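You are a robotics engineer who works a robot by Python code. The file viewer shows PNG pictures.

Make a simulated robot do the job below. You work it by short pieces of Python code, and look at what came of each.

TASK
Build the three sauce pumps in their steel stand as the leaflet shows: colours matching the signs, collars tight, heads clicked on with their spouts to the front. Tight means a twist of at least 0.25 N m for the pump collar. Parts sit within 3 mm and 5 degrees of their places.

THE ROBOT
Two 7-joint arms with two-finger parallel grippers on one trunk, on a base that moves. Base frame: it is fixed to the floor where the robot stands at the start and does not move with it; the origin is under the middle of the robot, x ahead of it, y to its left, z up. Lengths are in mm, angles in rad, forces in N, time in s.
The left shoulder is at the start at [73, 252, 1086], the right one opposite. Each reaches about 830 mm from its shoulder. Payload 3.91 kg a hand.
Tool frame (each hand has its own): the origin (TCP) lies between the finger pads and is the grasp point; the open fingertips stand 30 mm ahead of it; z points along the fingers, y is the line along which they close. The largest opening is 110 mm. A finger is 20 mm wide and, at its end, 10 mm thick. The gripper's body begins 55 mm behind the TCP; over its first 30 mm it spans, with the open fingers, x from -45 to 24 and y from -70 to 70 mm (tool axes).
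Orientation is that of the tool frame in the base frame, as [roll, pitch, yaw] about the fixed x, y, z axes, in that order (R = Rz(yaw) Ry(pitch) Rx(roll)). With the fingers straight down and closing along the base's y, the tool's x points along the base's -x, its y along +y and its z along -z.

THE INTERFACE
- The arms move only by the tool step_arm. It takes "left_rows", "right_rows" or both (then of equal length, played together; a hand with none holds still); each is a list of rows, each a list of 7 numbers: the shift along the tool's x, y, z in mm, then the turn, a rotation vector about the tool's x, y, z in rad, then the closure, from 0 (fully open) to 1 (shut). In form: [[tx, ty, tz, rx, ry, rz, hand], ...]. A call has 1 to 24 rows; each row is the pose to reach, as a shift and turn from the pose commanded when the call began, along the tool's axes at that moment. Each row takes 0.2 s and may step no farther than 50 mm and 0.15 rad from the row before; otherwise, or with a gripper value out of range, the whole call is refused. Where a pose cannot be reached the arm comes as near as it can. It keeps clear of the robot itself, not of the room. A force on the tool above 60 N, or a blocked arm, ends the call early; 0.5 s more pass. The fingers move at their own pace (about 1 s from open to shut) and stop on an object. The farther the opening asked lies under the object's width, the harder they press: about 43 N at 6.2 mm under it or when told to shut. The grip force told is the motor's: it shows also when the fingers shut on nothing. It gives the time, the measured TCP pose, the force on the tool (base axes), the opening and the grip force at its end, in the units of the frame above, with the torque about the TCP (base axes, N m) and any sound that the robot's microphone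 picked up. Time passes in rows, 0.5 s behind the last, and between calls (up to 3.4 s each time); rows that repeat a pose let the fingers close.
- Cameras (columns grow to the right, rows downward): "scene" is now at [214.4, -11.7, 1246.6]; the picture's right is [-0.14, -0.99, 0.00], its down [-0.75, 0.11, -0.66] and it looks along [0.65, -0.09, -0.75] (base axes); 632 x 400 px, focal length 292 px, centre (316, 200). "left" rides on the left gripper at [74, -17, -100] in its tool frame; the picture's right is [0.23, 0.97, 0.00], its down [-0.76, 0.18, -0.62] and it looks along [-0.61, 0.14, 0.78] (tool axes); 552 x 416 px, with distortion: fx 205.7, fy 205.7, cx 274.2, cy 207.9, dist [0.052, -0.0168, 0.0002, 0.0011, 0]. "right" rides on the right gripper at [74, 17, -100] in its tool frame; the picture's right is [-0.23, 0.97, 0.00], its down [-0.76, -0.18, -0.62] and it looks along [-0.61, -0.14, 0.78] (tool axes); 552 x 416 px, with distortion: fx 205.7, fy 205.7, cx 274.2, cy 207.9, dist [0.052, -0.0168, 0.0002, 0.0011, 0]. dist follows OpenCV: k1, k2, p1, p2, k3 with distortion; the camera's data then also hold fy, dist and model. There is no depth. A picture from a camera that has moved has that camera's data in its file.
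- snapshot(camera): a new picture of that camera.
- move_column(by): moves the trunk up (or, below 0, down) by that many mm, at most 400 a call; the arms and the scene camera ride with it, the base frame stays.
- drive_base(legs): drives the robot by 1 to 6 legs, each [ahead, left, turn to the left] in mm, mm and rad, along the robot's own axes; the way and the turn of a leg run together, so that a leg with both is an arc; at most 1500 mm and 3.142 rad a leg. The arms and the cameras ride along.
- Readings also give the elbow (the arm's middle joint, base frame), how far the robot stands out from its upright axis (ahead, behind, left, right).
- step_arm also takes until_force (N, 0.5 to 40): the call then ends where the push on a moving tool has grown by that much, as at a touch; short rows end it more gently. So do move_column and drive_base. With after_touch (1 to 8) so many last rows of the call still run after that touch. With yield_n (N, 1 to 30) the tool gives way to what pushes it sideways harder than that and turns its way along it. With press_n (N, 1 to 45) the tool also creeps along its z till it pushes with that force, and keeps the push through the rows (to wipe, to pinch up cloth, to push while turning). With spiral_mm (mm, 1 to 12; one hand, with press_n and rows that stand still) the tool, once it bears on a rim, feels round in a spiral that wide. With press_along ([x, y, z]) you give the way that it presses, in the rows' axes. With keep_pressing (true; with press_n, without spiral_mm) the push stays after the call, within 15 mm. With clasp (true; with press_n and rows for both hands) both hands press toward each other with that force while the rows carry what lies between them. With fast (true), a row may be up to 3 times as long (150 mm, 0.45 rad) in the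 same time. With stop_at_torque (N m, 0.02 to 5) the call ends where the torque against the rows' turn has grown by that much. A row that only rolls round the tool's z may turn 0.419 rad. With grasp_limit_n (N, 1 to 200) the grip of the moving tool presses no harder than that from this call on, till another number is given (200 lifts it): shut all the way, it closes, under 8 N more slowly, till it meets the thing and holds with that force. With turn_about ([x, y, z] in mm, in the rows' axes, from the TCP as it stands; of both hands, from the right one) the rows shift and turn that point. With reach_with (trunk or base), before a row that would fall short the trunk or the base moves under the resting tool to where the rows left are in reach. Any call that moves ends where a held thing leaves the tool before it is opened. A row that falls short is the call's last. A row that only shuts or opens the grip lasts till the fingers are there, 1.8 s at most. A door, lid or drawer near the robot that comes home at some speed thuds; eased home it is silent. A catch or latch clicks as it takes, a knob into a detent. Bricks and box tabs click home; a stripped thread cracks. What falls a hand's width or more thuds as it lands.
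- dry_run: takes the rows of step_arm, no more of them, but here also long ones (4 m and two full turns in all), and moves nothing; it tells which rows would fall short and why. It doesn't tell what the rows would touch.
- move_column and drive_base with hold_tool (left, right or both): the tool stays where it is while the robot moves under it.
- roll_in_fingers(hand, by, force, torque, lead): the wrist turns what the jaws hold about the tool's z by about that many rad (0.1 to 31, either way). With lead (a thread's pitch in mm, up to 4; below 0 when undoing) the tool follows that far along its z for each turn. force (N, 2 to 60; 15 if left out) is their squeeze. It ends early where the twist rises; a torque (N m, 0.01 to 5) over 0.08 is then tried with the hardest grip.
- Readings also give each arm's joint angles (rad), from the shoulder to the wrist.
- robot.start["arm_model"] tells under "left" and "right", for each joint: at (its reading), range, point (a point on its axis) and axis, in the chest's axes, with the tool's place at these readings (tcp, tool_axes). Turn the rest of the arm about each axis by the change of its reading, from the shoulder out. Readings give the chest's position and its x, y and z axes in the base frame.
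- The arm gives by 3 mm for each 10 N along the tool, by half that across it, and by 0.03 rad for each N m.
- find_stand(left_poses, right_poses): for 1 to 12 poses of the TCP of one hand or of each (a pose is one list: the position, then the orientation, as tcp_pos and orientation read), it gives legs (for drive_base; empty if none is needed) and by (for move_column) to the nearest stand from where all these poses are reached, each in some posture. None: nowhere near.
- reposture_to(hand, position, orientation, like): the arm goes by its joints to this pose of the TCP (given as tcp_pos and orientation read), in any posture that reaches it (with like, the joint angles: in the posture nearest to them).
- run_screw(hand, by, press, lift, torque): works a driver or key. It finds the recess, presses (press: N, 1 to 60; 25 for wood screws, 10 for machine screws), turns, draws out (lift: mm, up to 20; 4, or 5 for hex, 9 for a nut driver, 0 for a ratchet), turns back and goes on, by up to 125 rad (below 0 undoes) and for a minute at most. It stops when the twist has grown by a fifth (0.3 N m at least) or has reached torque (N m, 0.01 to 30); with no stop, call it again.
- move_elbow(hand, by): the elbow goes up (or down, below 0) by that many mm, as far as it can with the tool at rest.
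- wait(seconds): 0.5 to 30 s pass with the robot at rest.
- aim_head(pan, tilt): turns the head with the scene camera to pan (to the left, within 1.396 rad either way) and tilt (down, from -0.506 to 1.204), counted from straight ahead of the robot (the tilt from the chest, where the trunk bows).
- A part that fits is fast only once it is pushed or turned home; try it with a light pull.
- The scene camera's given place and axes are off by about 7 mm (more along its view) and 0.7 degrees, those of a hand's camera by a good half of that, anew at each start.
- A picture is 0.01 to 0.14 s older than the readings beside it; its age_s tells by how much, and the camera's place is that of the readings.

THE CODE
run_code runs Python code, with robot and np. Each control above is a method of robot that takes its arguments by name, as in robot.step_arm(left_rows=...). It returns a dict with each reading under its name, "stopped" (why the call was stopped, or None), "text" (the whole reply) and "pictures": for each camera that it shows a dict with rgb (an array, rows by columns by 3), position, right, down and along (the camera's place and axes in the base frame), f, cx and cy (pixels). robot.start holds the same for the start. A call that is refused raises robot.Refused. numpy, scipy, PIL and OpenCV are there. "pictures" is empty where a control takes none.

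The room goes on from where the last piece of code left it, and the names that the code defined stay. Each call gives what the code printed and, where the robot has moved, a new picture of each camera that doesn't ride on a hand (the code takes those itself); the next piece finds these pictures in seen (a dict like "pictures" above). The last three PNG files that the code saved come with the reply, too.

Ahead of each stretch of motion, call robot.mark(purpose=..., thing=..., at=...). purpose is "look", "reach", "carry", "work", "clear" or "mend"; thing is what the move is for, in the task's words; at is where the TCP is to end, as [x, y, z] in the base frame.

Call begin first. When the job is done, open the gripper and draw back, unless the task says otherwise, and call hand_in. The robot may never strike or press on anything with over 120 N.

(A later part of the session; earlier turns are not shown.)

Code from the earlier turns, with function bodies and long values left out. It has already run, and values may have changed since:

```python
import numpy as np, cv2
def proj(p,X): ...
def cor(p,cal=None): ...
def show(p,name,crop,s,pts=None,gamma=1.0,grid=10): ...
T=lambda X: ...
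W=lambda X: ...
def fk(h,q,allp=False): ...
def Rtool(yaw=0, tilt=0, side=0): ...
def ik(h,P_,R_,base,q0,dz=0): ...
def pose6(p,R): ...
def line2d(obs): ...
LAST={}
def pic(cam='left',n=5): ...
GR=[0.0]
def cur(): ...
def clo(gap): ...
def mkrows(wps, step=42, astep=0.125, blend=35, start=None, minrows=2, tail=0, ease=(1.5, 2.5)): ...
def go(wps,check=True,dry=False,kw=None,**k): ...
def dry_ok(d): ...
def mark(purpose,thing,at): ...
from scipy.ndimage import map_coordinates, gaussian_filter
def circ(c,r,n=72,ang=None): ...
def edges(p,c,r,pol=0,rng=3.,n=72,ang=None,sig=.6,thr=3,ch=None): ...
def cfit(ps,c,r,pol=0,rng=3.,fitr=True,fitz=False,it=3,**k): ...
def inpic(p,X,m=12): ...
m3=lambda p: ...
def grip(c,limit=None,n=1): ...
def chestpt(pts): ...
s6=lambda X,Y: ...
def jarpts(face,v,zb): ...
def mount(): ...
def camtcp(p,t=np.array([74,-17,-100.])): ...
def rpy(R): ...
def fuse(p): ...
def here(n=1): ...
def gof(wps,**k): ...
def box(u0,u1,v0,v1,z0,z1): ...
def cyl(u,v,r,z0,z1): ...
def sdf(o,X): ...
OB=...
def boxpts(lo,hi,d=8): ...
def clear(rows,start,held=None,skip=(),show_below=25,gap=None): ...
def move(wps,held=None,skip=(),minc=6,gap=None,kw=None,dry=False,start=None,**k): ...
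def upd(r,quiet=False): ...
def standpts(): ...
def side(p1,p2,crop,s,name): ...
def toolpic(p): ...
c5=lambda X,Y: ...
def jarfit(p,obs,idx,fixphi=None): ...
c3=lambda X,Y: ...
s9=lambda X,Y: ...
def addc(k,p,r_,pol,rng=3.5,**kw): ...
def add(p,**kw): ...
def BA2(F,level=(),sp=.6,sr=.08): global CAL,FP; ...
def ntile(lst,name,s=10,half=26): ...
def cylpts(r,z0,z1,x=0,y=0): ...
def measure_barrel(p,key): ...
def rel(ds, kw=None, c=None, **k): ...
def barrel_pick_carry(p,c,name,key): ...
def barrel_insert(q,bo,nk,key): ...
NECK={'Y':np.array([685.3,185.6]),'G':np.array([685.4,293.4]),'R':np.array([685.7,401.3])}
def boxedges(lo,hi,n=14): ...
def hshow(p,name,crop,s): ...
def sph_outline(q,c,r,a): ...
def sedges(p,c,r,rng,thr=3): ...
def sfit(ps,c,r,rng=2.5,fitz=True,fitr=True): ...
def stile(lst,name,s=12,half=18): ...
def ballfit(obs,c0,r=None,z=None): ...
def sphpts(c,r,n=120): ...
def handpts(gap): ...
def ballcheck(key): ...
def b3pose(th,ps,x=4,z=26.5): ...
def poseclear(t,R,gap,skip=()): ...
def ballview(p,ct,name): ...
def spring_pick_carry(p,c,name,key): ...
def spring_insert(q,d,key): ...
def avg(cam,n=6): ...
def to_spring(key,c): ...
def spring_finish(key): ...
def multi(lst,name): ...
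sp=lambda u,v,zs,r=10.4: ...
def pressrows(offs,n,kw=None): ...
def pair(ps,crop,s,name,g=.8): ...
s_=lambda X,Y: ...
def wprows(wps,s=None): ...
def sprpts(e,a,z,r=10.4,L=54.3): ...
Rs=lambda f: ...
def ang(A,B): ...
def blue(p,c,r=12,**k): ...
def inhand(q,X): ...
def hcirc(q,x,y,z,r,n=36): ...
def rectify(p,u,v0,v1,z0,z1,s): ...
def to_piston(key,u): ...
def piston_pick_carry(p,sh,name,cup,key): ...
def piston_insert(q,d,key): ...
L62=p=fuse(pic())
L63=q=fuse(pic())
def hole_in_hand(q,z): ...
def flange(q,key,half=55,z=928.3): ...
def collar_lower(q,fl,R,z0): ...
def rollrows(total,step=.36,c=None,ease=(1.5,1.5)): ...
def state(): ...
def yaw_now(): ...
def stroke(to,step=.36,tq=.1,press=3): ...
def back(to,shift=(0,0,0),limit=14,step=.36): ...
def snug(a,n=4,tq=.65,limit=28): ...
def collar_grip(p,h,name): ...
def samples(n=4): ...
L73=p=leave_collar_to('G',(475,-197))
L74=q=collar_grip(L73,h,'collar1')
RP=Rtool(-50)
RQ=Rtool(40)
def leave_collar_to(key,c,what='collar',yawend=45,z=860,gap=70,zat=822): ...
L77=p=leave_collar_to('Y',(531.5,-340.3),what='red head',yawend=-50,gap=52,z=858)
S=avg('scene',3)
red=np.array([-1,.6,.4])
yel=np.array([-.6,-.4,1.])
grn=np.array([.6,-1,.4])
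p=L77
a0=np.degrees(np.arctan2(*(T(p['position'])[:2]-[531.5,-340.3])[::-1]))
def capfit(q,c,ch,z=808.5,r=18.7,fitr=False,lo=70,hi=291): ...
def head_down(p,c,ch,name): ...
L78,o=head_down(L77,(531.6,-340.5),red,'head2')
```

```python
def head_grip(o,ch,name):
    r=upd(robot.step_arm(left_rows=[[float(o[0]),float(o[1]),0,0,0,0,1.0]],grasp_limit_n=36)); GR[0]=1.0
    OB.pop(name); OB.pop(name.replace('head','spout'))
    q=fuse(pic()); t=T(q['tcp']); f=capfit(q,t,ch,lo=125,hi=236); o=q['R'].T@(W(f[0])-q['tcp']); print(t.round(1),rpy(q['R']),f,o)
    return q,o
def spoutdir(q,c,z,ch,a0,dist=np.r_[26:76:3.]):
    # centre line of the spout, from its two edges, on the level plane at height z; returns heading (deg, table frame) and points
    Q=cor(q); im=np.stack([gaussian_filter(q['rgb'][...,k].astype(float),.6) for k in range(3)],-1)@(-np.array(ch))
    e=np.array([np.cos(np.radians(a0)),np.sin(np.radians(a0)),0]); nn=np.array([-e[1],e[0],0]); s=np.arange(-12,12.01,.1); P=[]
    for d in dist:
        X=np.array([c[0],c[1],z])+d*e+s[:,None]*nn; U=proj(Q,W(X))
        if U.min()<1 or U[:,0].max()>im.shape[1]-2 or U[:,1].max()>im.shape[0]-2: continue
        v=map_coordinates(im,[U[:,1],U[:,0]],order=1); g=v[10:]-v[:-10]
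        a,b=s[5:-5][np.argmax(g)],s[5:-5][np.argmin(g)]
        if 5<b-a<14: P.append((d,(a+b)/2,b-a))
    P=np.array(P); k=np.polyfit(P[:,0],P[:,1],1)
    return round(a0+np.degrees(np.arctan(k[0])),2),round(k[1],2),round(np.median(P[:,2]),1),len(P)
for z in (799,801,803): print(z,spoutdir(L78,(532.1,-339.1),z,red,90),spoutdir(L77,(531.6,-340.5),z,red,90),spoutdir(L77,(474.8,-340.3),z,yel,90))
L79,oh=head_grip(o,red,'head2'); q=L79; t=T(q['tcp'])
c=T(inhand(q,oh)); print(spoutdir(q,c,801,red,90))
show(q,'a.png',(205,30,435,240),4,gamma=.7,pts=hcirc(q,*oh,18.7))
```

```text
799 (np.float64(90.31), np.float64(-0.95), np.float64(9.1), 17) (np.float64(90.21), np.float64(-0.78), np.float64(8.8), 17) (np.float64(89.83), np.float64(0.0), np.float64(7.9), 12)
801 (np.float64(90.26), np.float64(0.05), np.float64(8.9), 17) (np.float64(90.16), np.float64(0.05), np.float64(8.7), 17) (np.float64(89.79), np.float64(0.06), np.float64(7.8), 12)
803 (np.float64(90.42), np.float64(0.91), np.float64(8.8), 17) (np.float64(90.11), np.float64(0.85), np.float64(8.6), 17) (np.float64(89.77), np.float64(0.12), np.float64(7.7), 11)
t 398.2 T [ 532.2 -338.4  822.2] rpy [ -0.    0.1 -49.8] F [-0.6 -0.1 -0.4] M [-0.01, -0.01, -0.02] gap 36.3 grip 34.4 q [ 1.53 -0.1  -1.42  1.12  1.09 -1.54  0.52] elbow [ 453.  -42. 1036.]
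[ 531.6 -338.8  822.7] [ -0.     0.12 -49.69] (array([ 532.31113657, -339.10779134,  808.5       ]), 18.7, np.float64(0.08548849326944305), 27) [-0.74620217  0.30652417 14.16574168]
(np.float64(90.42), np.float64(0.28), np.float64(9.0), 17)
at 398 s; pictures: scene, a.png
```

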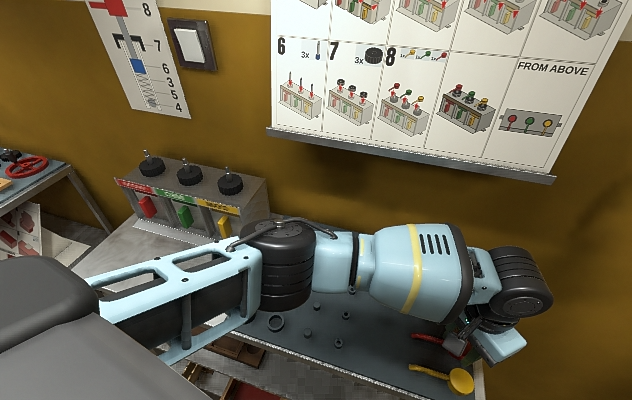

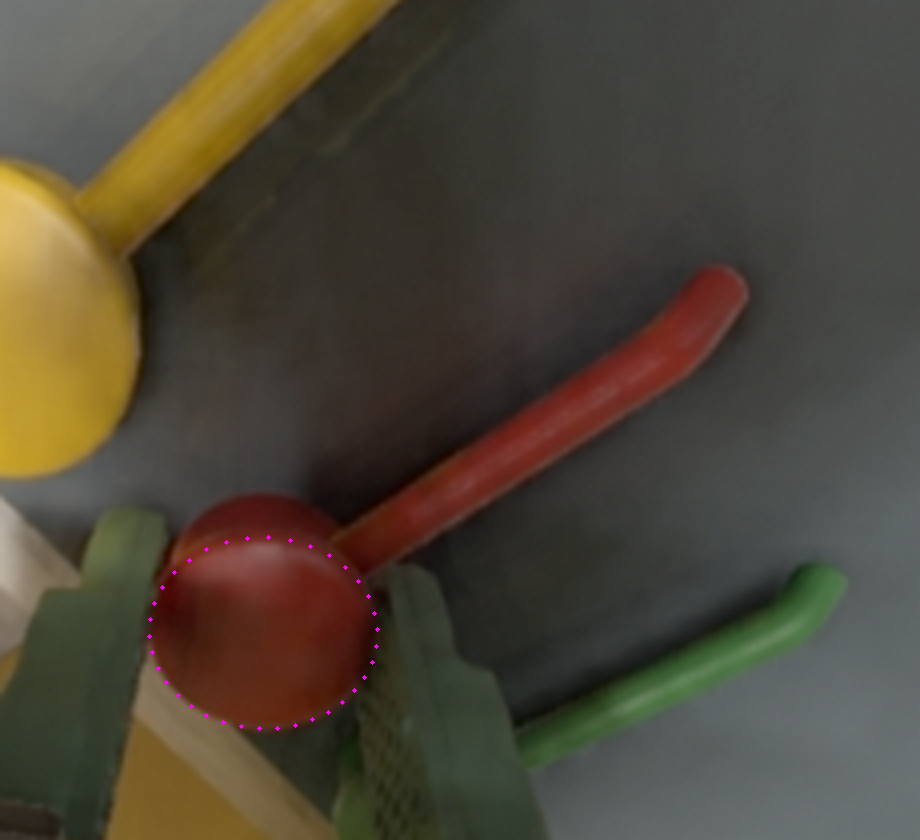

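```python
def headpts(q,oh):
    e=q['R'].T@W([0,1,0]); e[2]=0
    sp=np.array([np.array([oh[0],oh[1],21.7])+d*e+[a,b,cz] for d in np.r_[18:96:6] for a,b,cz in ((0,0,5),(3,3,0),(-3,-3,0),(3,-3,0),(-3,3,0))]+[np.array([oh[0],oh[1],33])+90*e])
    return np.r_[cylpts(18.7,12,35),sp]
HD=headpts(L79,oh)
def head_carry(q,key,HD,what):
    t=T(q['tcp']); n=NECK[key]
    w=[([t[0],t[1],868],RP,None,22),([min(t[0]+15,575),-200,950],Rtool(-38),None,50),([572,min(150,n[1]-20),1022],Rtool(10 if key=='R' else 20),None,50),([n[0]-35,n[1]-(30 if key!='Y' else 0),1032],Rtool(36),None,25),([*n,1021],RQ)]
    mark('carry',what,[*n,1021])
    move(w,held=HD,gap=37,step=47,skip=('mat','table'),minc=5)
    q=fuse(pic()); print(T(q['tcp']).round(2),rpy(q['R'])); return q
NECK['R']=(685.4,400.9); NECK['G']=(685.1,293.2); NECK['Y']=(685.2,184.8)
L80=q=head_carry(L79,'R',HD,'red head'); t=T(q['tcp']); n=NECK['R']
show(q,'a.png',(225,95,325,195),10,gamma=.7,pts=np.r_[circ([*n,934],27.4,72),circ([*n,934],6.7,24),hcirc(q,*oh,18.7)])
show(q,'b.png',(205,30,435,240),4,gamma=.7)
```

```text
rows 20 clearances [(9.4, 'finger', 'head1', 1), (11.1, 'finger', 'head3', 1), (13.6, 'held', 'rodR', 19), (18.0, 'held', 'head1', 1), (18.8, 'held', 'head3', 1), (20.5, 'finger', 'rodR', 20), (23.6, 'finger', 'spout3', 1)]
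t 402.7 T [ 688.2  400.8 1017.2] rpy [-0.2  0.3 39.8] F [ 0.4 -0.1 -0.8] M [0.0, -0.01, -0.01] gap 36.3 grip 34.5 q [ 1.82  1.12 -1.12  0.81  1.31 -1.75  0.55] elbow [ 396.  329. 1162.]
[ 688.31  401.24 1017.02] [-0.22  0.3  39.88]
at 403 s; pictures: scene, a.png, b.png
```

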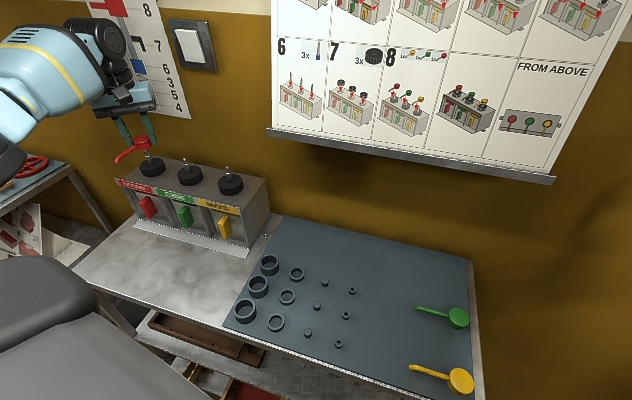

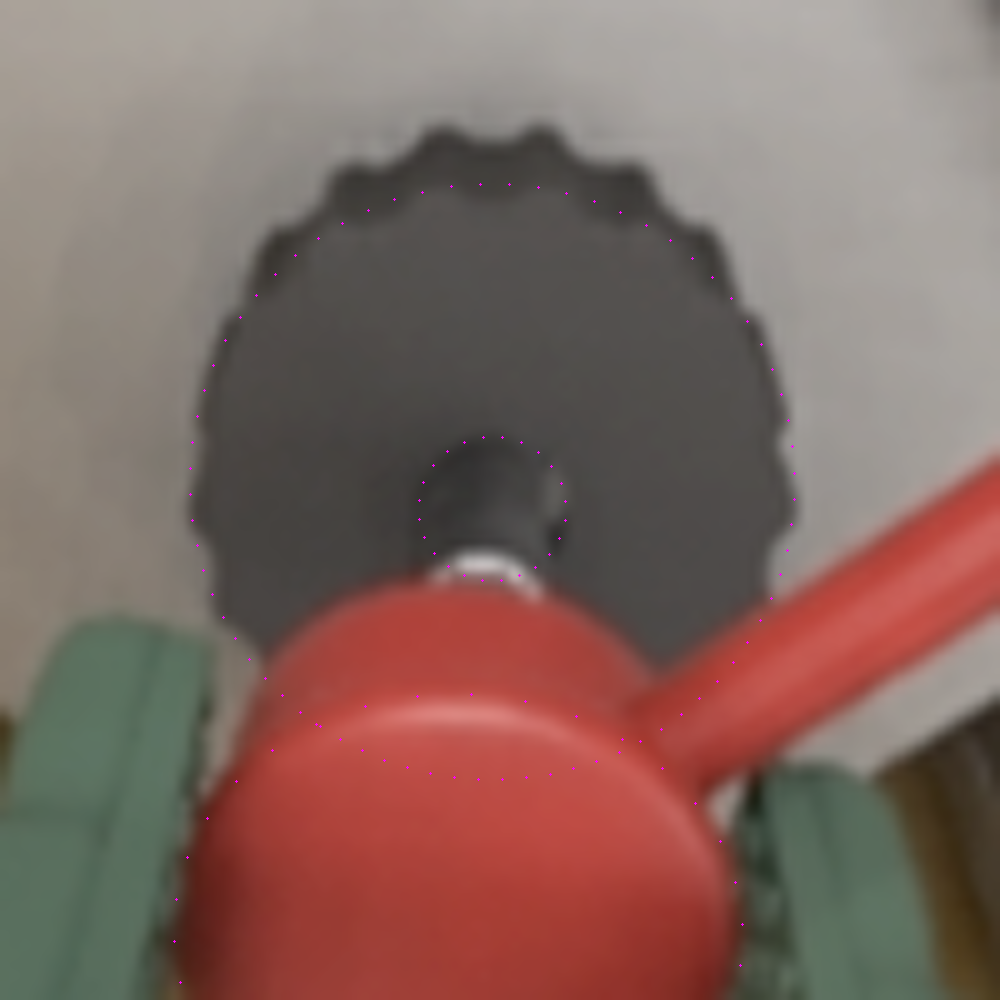

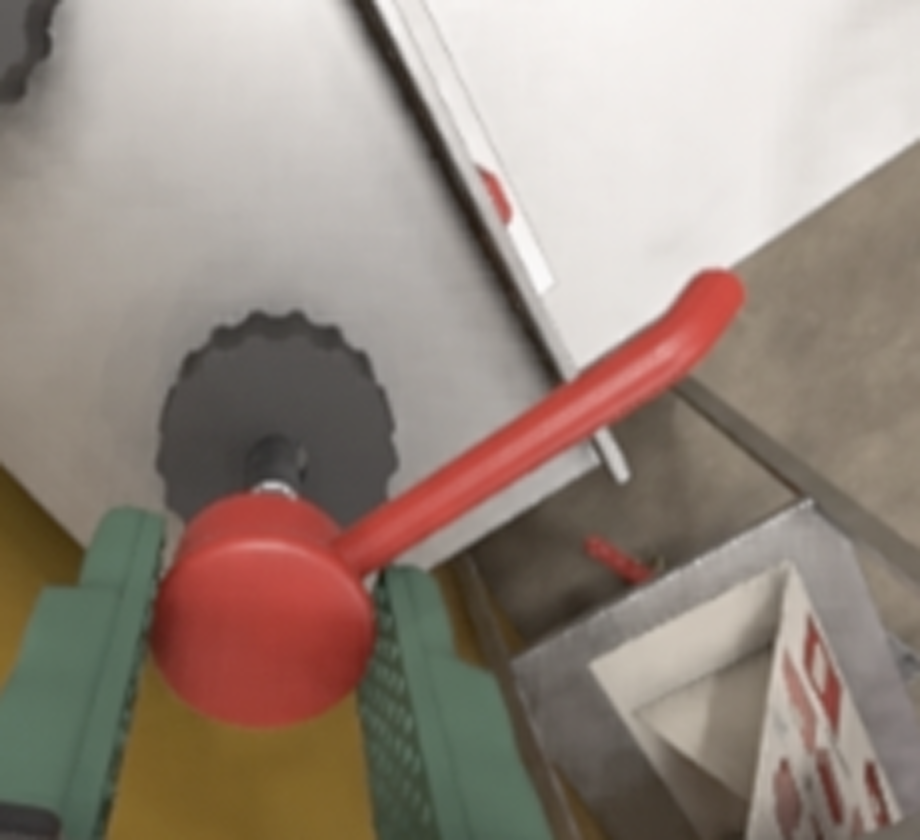

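```python
def rodfit(q,key):
    n=NECK[key]; a0=np.degrees(np.arctan2(*(T(q['position'])[:2]-np.array(n))[::-1]))
    sh=cfit(q,[*n,962],6,-1,rng=2.5,fitr=False,ang=a0+np.r_[-45:46:4]) 
    co=cfit(q,[*n,934],27.0,1,rng=3,fitr=False,ang=a0+np.r_[-105:-70:1.5,70:105:1.5])
    return sh,co
sh,co=rodfit(L80,'R'); print(sh,co)
print(capfit(q,t,red,z=t[2]-14.15,lo=125,hi=236), T(inhand(q,oh)), T(inhand(q,[oh[0],oh[1],34.7])))
show(q,'a.png',(255,130,295,165),24,gamma=.7,pts=np.r_[circ(sh[0],6,48),circ([*NECK['R'],934],6.7,24),hcirc(q,oh[0],oh[1],34.7,16.6,72)])
print(spoutdir(q,T(inhand(q,oh)),t[2]-21.7,red,180))
```

```text
(array([685.07403733, 399.08344354, 962.        ]), 6, np.float64(0.0471585150836677), 23) (array([684.55549601, 399.73752136, 934.        ]), 27.0, np.float64(0.3224502406274099), 48)
(array([ 688.80738252,  401.4574511 , 1002.86962252]), 18.7, np.float64(0.10297732526180046), 28) [ 688.6667604   401.86332192 1002.84915367] [688.63496092 401.73570944 982.31531651]
(np.float64(179.86), np.float64(0.37), np.float64(8.5), 17)
at 403 s; pictures: a.png
```

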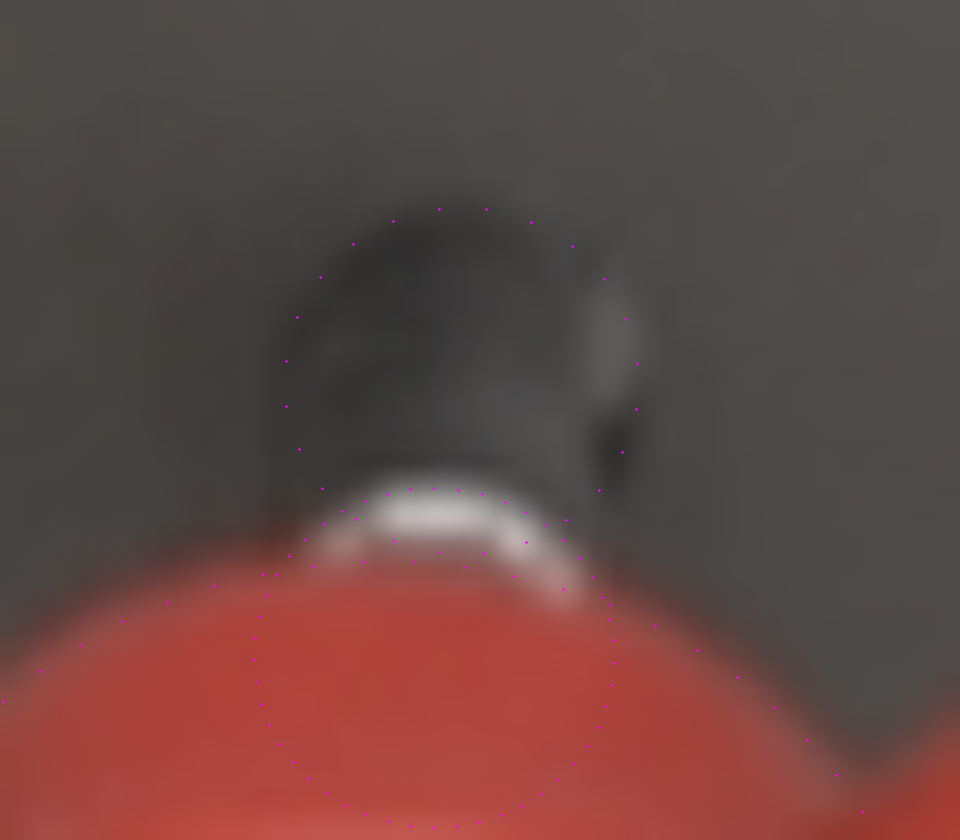

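```python
def head_lower(q,rod,oh,what):
    t=T(q['tcp']); d=np.array(rod[:2])-T(inhand(q,[oh[0],oh[1],34.7]))[:2]; print('d',d)
    mark('carry',what,[t[0]+d[0],t[1]+d[1],996.5])
    r=rel([(d[0],d[1],1012-t[2],1.5),(d[0],d[1],992-t[2])],kw=dict(until_force=4),step=3,ease=(1,1))
    q=state()
    show(q,'a.png',(225,105,325,225),8,gamma=.7)
    S=avg('scene',3); S['cam']='scene'; u=proj(cor(S),W([*rod[:2],965]))[0].astype(int); show(S,'b.png',(u[0]-45,u[1]-35,u[0]+35,u[1]+35),11,gamma=.7)
    return q
L81=head_lower(L80,(685.15,399.3),oh,'red head')
```

```text
d [-3.48496092 -2.43570944]
t 404.8 T [ 685.   398.5 1004. ] rpy [-0.2  0.3 39.8] F [ 0.  -0.5  0.4] M [0.01, -0.03, 0.01] gap 36.3 grip 34.6 q [ 1.77  1.15 -1.11  0.86  1.33 -1.73  0.57] elbow [ 385.  333. 1155.]
   > stopped in row 8 (left hand): the force on the tool changed by as much as was asked; the commanded pose now lies on the row's line, as far along as the tool got
TCP [ 685.02  398.9  1003.63] [-0.22  0.29 39.86]
at 405 s; pictures: scene, a.png, b.png
```

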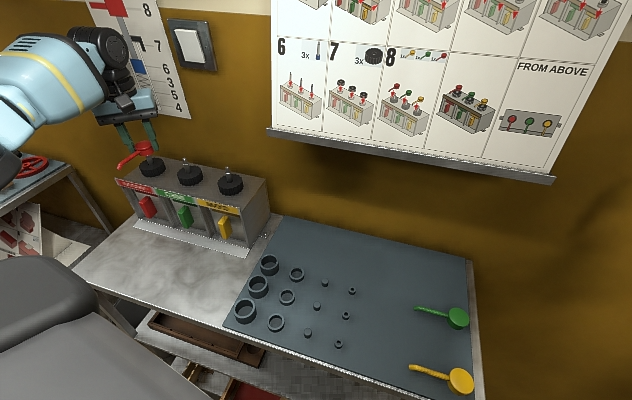

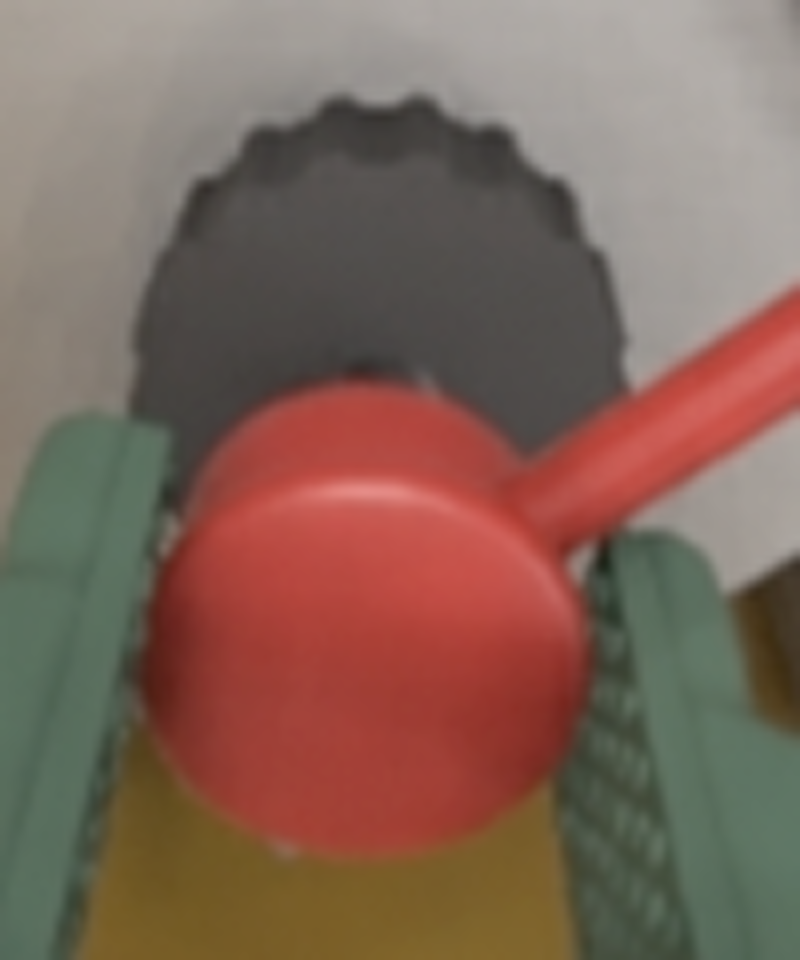

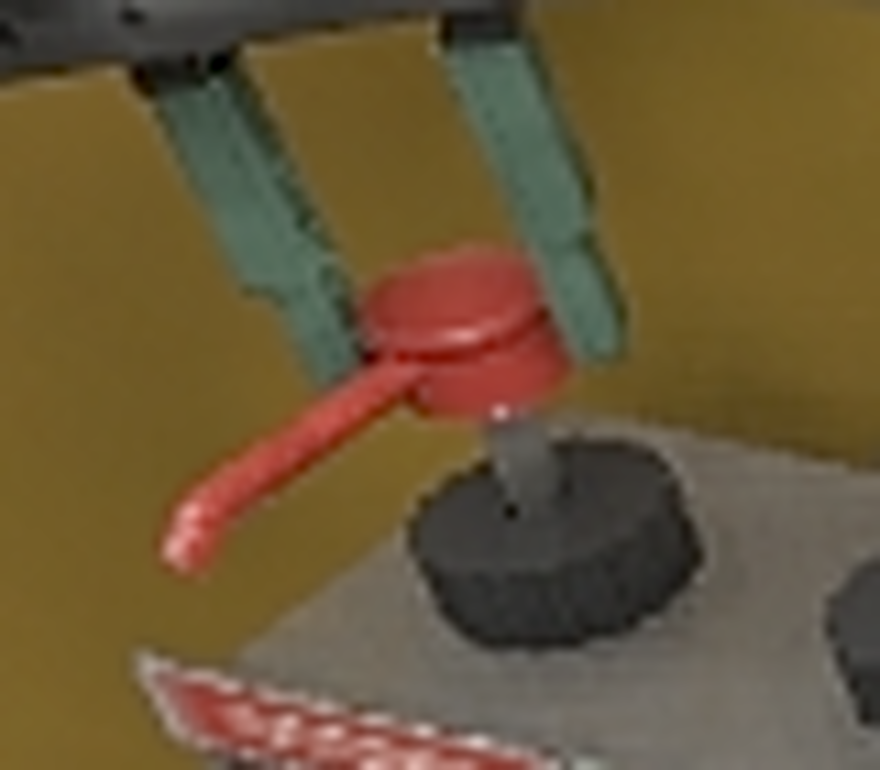

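```python
mark('work','red head',[685,399,996])
r=rel([(0,0,-12)],kw=dict(until_force=18),step=1.8,ease=(1,1))
L82=q=state()
show(q,'a.png',(225,105,325,225),8,gamma=.7)
def sceneview(key,name='b.png'):
    S=avg('scene',3); S['cam']='scene'; u=proj(cor(S),W([*NECK[key],965]))[0].astype(int); show(S,name,(u[0]-45,u[1]-35,u[0]+35,u[1]+35),11,gamma=.7); return S
S=sceneview('R')
```

```text
t 406.7 T [685.2 398.7 997.2] rpy [-0.5  0.2 39.9] F [-0.2  1.1  7.7] M [0.07, 0.05, -0.02] gap 36.3 grip 34.4 q [ 1.75  1.15 -1.11  0.86  1.34 -1.71  0.57] elbow [ 382.  334. 1153.]
   > heard: snap
TCP [684.53 398.95 996.75] [-0.39  0.17 39.9 ]
at 407 s; pictures: scene, a.png, b.png
```

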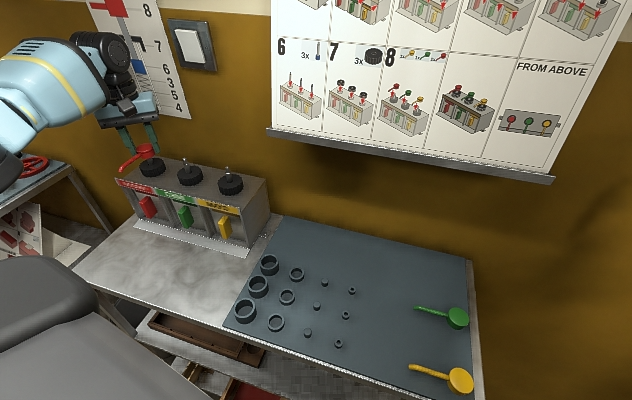

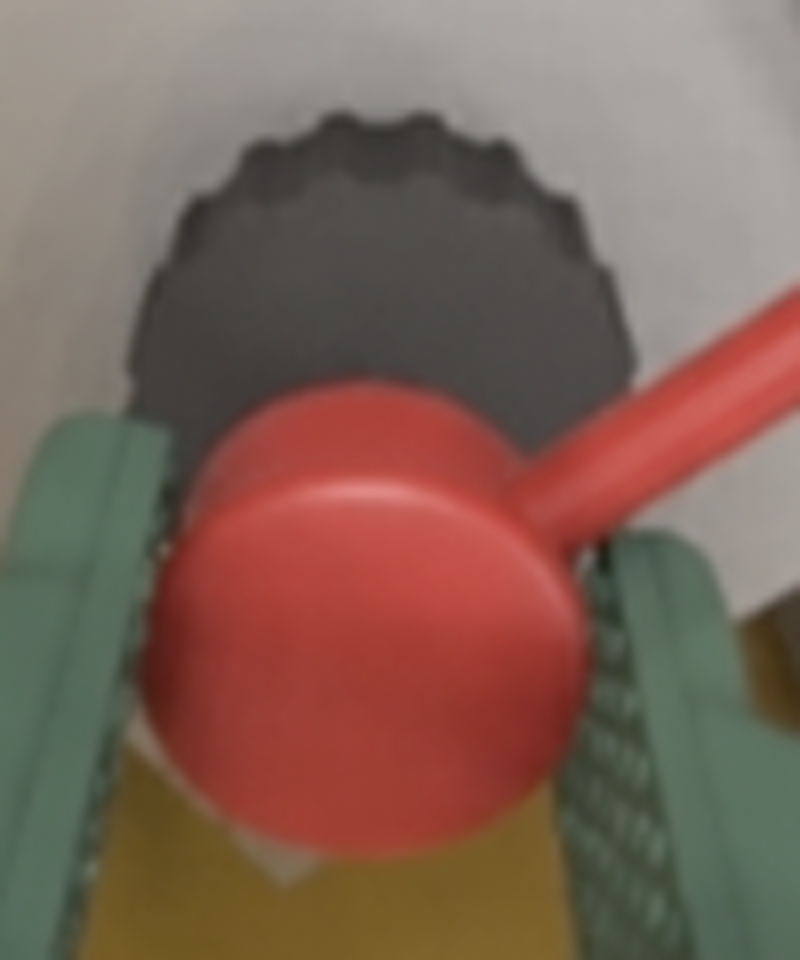

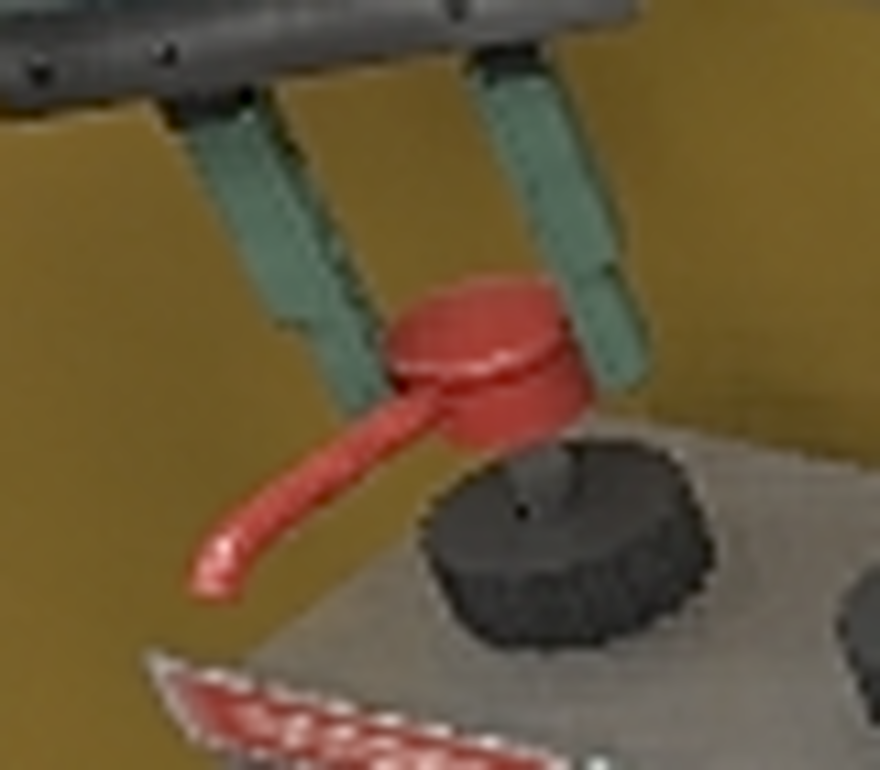

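```python
def zrows(zs):
    p,R=here(); return [list(map(float,R.T@np.array([0,0,z])))+[0,0,0,GR[0]] for z in zs]
mark('work','red head',[685,399,1024])
zs=[4,9,14,19,23.5,27]+list(np.arange(28.5,38,1.3))
r=upd(robot.step_arm(left_rows=zrows(zs),until_force=3))
L83=q=state()
show(q,'a.png',(225,95,325,225),8,gamma=.7)
S=sceneview('R')
```

```text
t 409.5 T [ 685.5  398.9 1024.3] rpy [-0.3  0.4 39.9] F [ 0.2 -0.5 -0.5] M [0.0, -0.03, 0.0] gap 36.3 grip 34.4 q [ 1.81  1.14 -1.09  0.85  1.31 -1.77  0.56] elbow [ 389.  328. 1158.]
   > stopped in row 12 (left hand): the force on the tool changed by as much as was asked; the commanded pose now lies on the row's line, as far along as the tool got
TCP [ 685.67  399.15 1023.9 ] [-0.26  0.33 39.86]
at 409 s; pictures: scene, a.png, b.png
```

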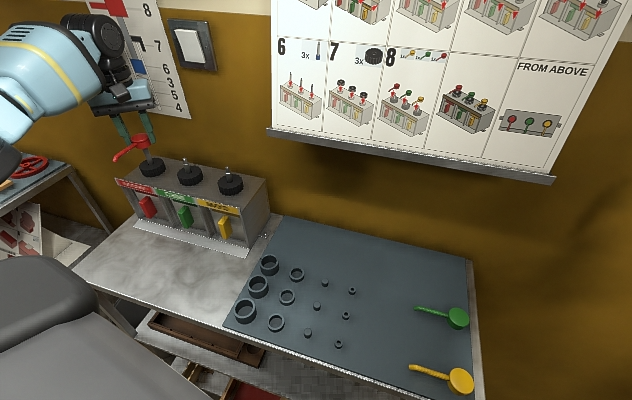

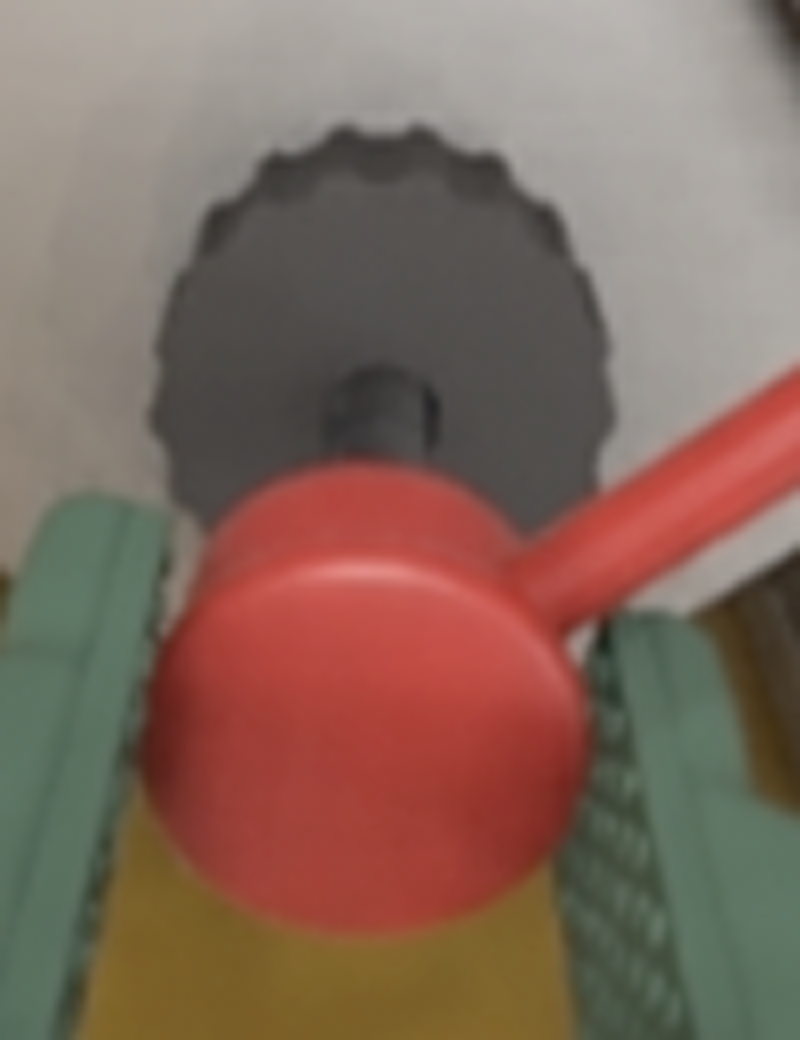

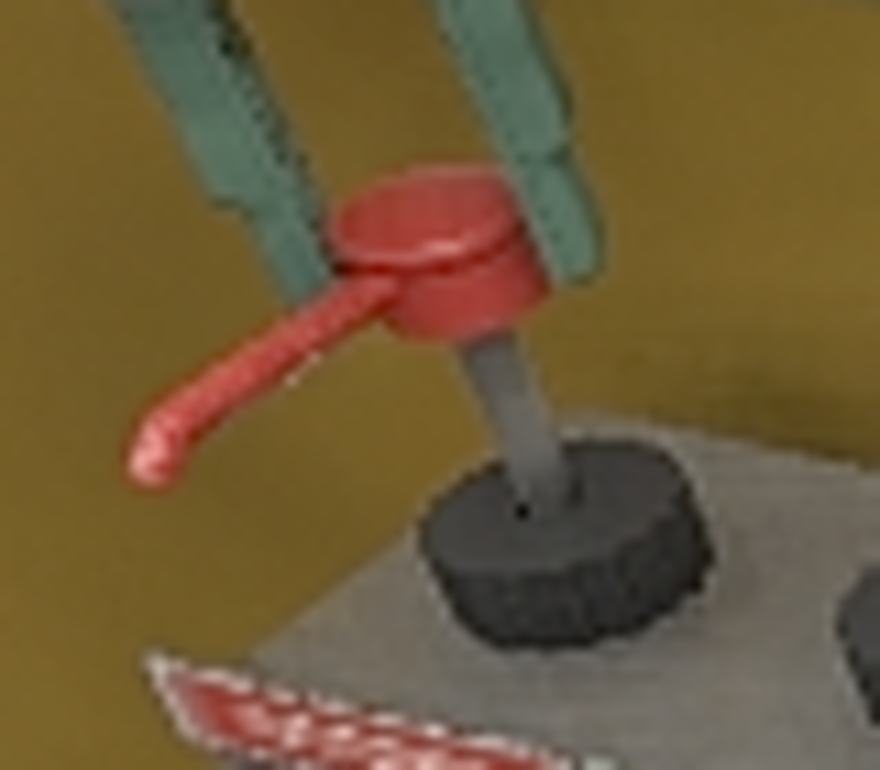

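```python
def head_setdown(key,ch,what):
    t=T(here()[0]); mark('work',what,[t[0],t[1],997])
    r=upd(robot.step_arm(left_rows=zrows([-3.5,-8.5,-13.5,-18.5,-22.5,-25.5,-27.5,-29,-30.5]),until_force=2))
    mark('clear',what,[t[0],t[1],1022]); grip(clo(50))
    q=state(); t=T(q['tcp'])
    f=capfit(q,t,ch,z=982.7,lo=100,hi=261); print(f, spoutdir(q,f[0],975.2,ch,180))
    show(q,'a.png',(205,30,435,240),4,gamma=.7,pts=circ(f[0],18.7,48)); sceneview(key)
    n=NECK[key]; OB['rod'+key]=cyl(*n,19.5,900,985); OB['sp'+key]=box(n[0]-96,n[0],n[1]-5.5,n[1]+5.5,960,981)
    return q
L84=head_setdown('R',red,'red head')
```

```text
t 411.7 T [685.3 399.  996.5] rpy [-0.3  0.4 39.9] F [ 0.1 -0.4 -0.3] M [0.01, -0.03, -0.02] gap 36.3 grip 34.6 q [ 1.74  1.14 -1.09  0.86  1.32 -1.72  0.57] elbow [ 388.  330. 1149.]
   > stopped in row 8 (left hand): the force on the tool changed by as much as was asked; the commanded pose now lies on the row's line, as far along as the tool got
t 412.2 T [685.3 398.9 996.5] rpy [-0.3  0.4 39.9] F [ 0.6 -0.2  0.1] M [0.03, -0.02, 0.03] gap 50.2 grip 0.0 q [ 1.74  1.14 -1.09  0.86  1.32 -1.72  0.57] elbow [ 388.  330. 1149.]
TCP [686.02 399.59 996.48] [-0.22  0.32 39.92]
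(array([685.1408292 , 400.02334741, 982.7       ]), 18.7, np.float64(0.13112519927100227), 41) (np.float64(180.15), np.float64(-0.13), np.float64(8.5), 17)
at 412 s; pictures: scene, a.png, b.png
```

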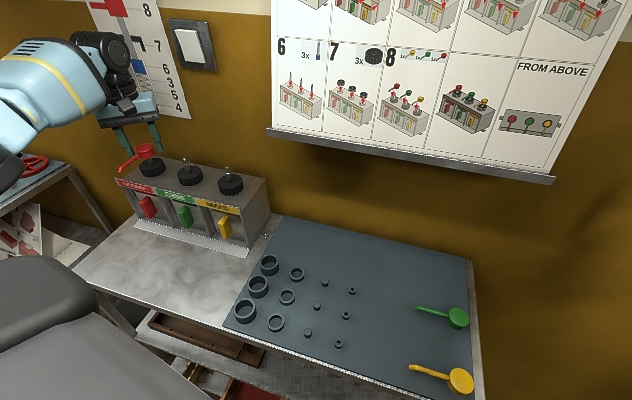

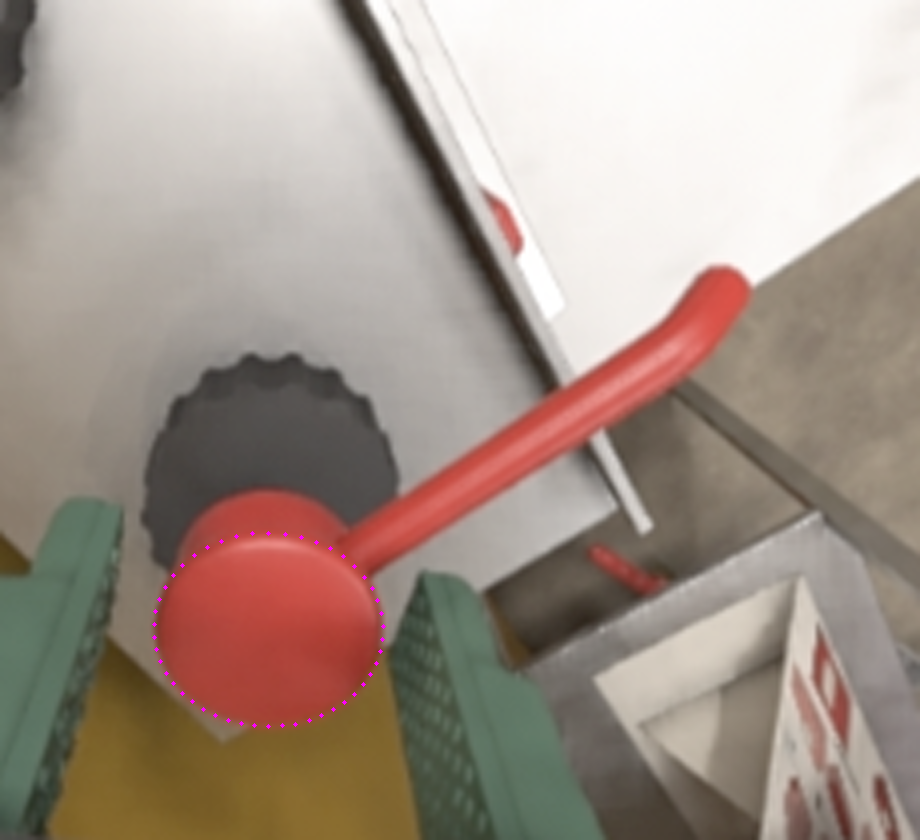

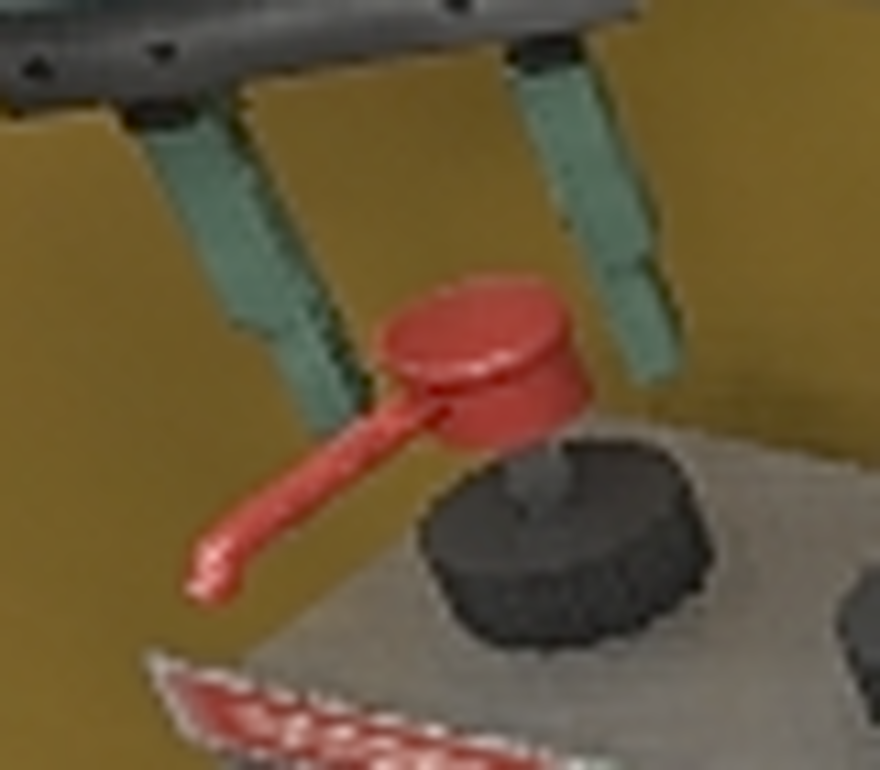

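```python
def to_head(key,c,what):
    n=NECK[key]; p,R=here(); t=T(p)
    mark('reach',what,[*c,822.5])
    w=[([t[0],t[1],1030],RQ,None,9),([n[0]-50,n[1]-45,1032],Rtool(33),None,25),([min(575,c[0]+40),min(130,n[1]-90),1005],Rtool(8),clo(52),45),([min(c[0],583),c[1]+70,915],Rtool(-43),None,45),([*c,858],RP,None)]
    move(w,step=48,astep=.14,minc=2.5,start=(p,R))
    p=fuse(pic()); print(T(p['tcp']).round(1),rpy(p['R'])); return p
L85=p=to_head('R',(588,-340.4),'green head')
f=capfit(p,(588.5,-340.4),grn,fitr=True); print(f); f=capfit(p,(588.5,-340.4),grn); print(f, spoutdir(p,f[0],801,grn,90))
show(p,'a.png',(205,30,435,240),4,gamma=.7,pts=circ(f[0],18.7,48))
S=avg('scene',3); S['cam']='scene'; show(S,'b.png',(105,120,285,260),6,gamma=.8)
```

```text
rows 20 clearances [(5.0, 'finger', 'rodR', 1), (5.8, 'finger', 'spR', 2), (14.8, 'wrist', 'ledge', 18), (21.8, 'finger', 'head3', 20), (23.2, 'wrist', 'leaflet', 17)]
t 416.7 T [ 586.1 -340.   855.4] rpy [  0.    0.2 -49.9] F [-0.5 -0.4  0.3] M [0.01, 0.01, 0.01] gap 51.3 grip 0.0 q [ 1.64 -0.16 -1.41  0.89  1.18 -1.52  0.36] elbow [ 455.  -63. 1072.]
[ 586.3 -340.3  855.8] [  0.11   0.22 -49.77]
(array([ 588.40757986, -339.44570261,  808.5       ]), np.float64(18.575793152662516), np.float64(0.08815648743337114), 56)
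(array([ 588.28242133, -339.3767214 ,  808.5       ]), 18.7, np.float64(0.16508757665779264), 56) (np.float64(90.2), np.float64(-0.18), np.float64(8.3), 17)
at 417 s; pictures: scene, a.png, b.png
```

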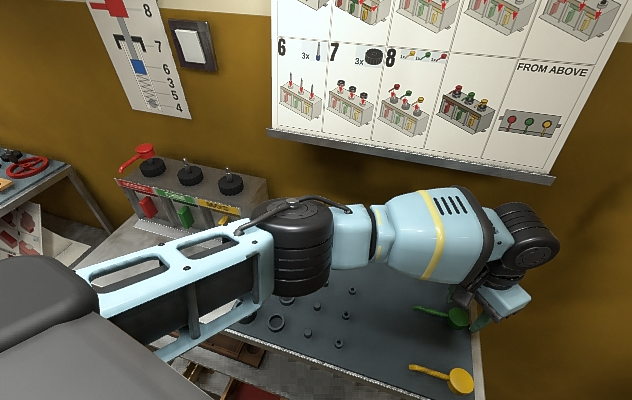

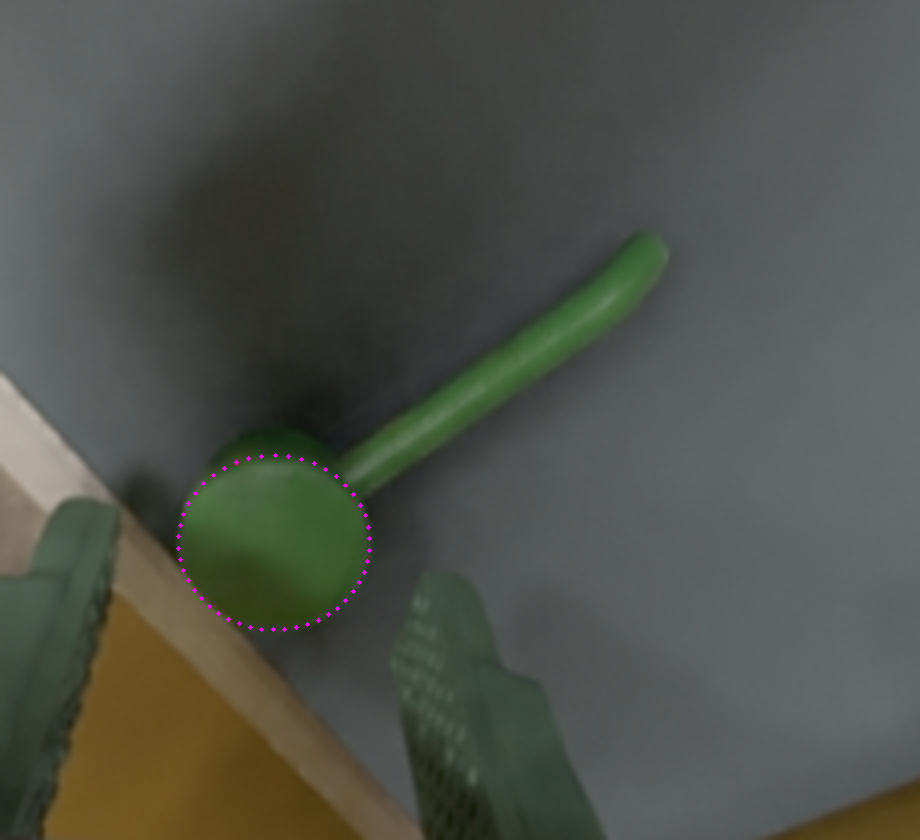

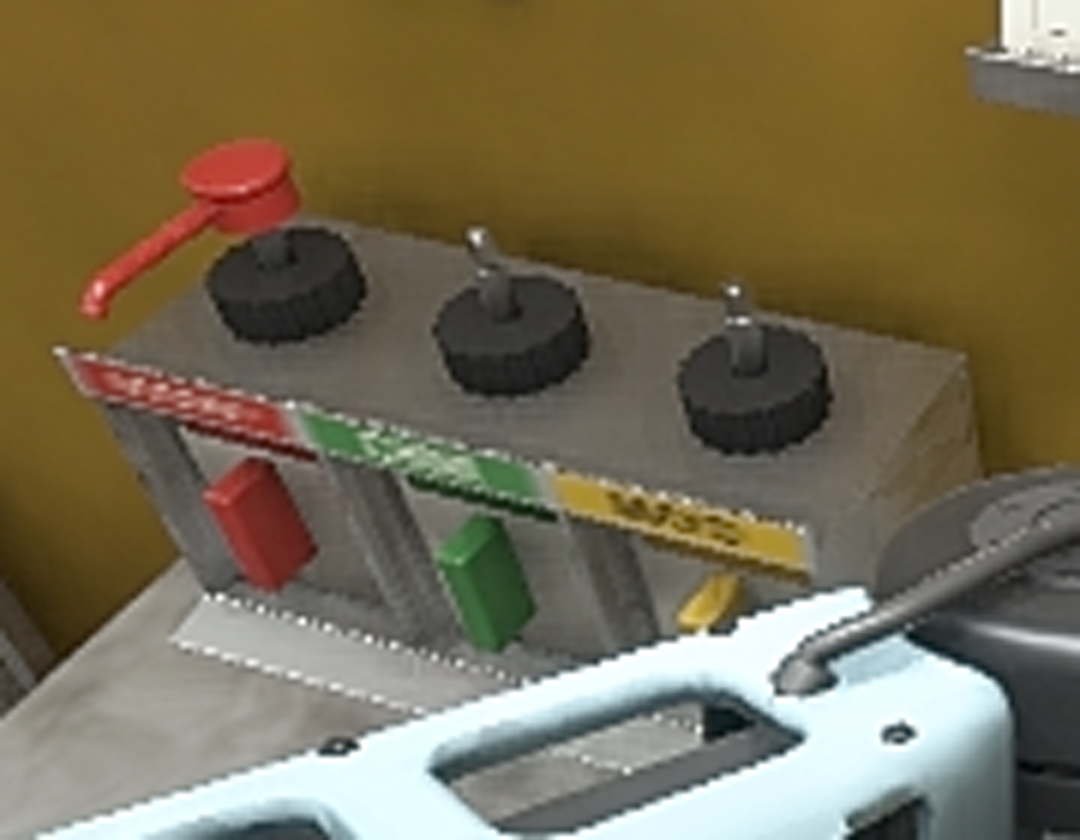

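```python
L86,o=head_down(L85,(588.4,-339.5),grn,'head3')
assert np.abs(o[:2]).max()<3
L87,oh=head_grip(o,grn,'head3'); q=L87; t=T(q['tcp'])
sd=spoutdir(q,T(inhand(q,oh)),801,grn,90); print(sd)
assert 35<LAST['left_finger_gap']<38 and abs(sd[0]-90)<3
def head_carry(q,key,HD,what,yaw=40):
    t=T(q['tcp']); n=NECK[key]
    w=[([t[0],t[1],868],RP,None,22),([min(t[0]+15,572),-200,950],Rtool(-38),None,50),([570,min(140,n[1]-20),1022],Rtool(15 if key=='G' else 22),None,50),([n[0]-35,n[1]-(25 if key!='Y' else 0),1032],Rtool(36),None,25),([n[0]-1.5,n[1],1023],Rtool(yaw))]
    mark('carry',what,[*n,1021])
    move(w,held=HD,gap=37,step=47,skip=('mat','table'),minc=5)
    q=fuse(pic()); print(T(q['tcp']).round(2),rpy(q['R'])); return q
HD=headpts(L87,oh)
L88=q=head_carry(L87,'G',HD,'green head',rpy(L87['R'])[2]+180-sd[0]); t=T(q['tcp']); n=NECK['G']
def head_look(q,key,oh,ch):
    t=T(q['tcp']); n=NECK[key]
    sh,co=rodfit(q,key); print('shoulder',sh,'\ncollar',co)
    print(capfit(q,t,ch,z=t[2]-oh[2],lo=125,hi=236), T(inhand(q,oh)), spoutdir(q,T(inhand(q,oh)),t[2]-oh[2]-7.5,ch,180))
    show(q,'a.png',(235,100,315,180),12,gamma=.7,pts=np.r_[circ(sh[0],6,36),circ(co[0],27.2,72),circ(co[0],6.7,24),hcirc(q,oh[0],oh[1],oh[2]+20.5,16.6,72)])
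    return sh,co
sh,co=head_look(L88,'G',oh,grn)
```

```text
rows 4 clearances [(6.9, 'finger', 'spout3', 3), (23.6, 'wrist', 'ledge', 1)]
t 418.6 T [ 587.9 -340.1  823.4] rpy [  0.   -0.1 -50.3] F [-0.5  0.5  0.5] M [-0.04, -0.01, -0.01] gap 48.4 grip 0.0 q [ 1.59 -0.18 -1.43  0.8   1.16 -1.46  0.3 ] elbow [ 450.  -68. 1058.]
[ 588.7 -340.6  822.7] [  0.03  -0.05 -50.32] (array([ 588.85048592, -339.80651598,  808.5       ]), np.float64(18.348592779293746), np.float64(0.07020457478994906), 41) [ 0.52569486  0.61362402 14.23522828]
(array([ 588.45570375, -339.5356677 ,  808.5       ]), 18.7, np.float64(0.15861533551895227), 41) [ 0.98620441  0.48269475 14.23474402]
t 419.5 T [ 589.5 -338.6  822.4] rpy [  0.   -0.1 -50.3] F [-0.3 -0.2  0.7] M [-0.01, 0.04, 0.02] gap 36.5 grip 34.3 q [ 1.59 -0.18 -1.43  0.82  1.15 -1.46  0.3 ] elbow [ 450.  -70. 1057.]
[ 589.6 -339.1  822.5] [ -0.01  -0.11 -50.38] (array([ 589.41371566, -338.84903265,  808.5       ]), 18.7, np.float64(0.10223456965404082), 24) [ 0.34636104  0.04297652 13.99901581]
(np.float64(90.41), np.float64(-0.13), np.float64(8.5), 17)
rows 18 clearances [(9.4, 'wrist', 'switch', 18), (14.6, 'wrist', 'ledge', 2), (15.1, 'held', 'rodG', 18), (21.7, 'body', 'switch', 18), (21.8, 'finger', 'rodG', 18)]
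t 423.6 T [ 680.7  293.4 1023.2] rpy [ 0.2 -0.1 39.2] F [-0.4 -0.1 -0.3] M [-0.01, 0.01, 0.01] gap 36.1 grip 34.3 q [ 1.79  1.17 -1.15  1.25  1.42 -1.78  0.93] elbow [ 381.  335. 1154.]
[ 680.66  293.9  1023.89] [ 0.23 -0.1  39.19]
shoulder (array([682.4117684 , 293.78407334, 962.        ]), 6, np.float64(0.13106329420661067), 19) 
collar (array([684.04501022, 292.37728171, 934.        ]), 27.0, np.float64(0.36398105911346096), 46)
(array([ 680.59275652,  293.61176803, 1009.89146568]), 18.7, np.float64(0.08171788445850808), 28) [ 680.34593673  293.77164186 1009.89119443] (np.float64(179.94), np.float64(-0.26), np.float64(8.2), 17)
at 424 s; pictures: scene, a.png
```

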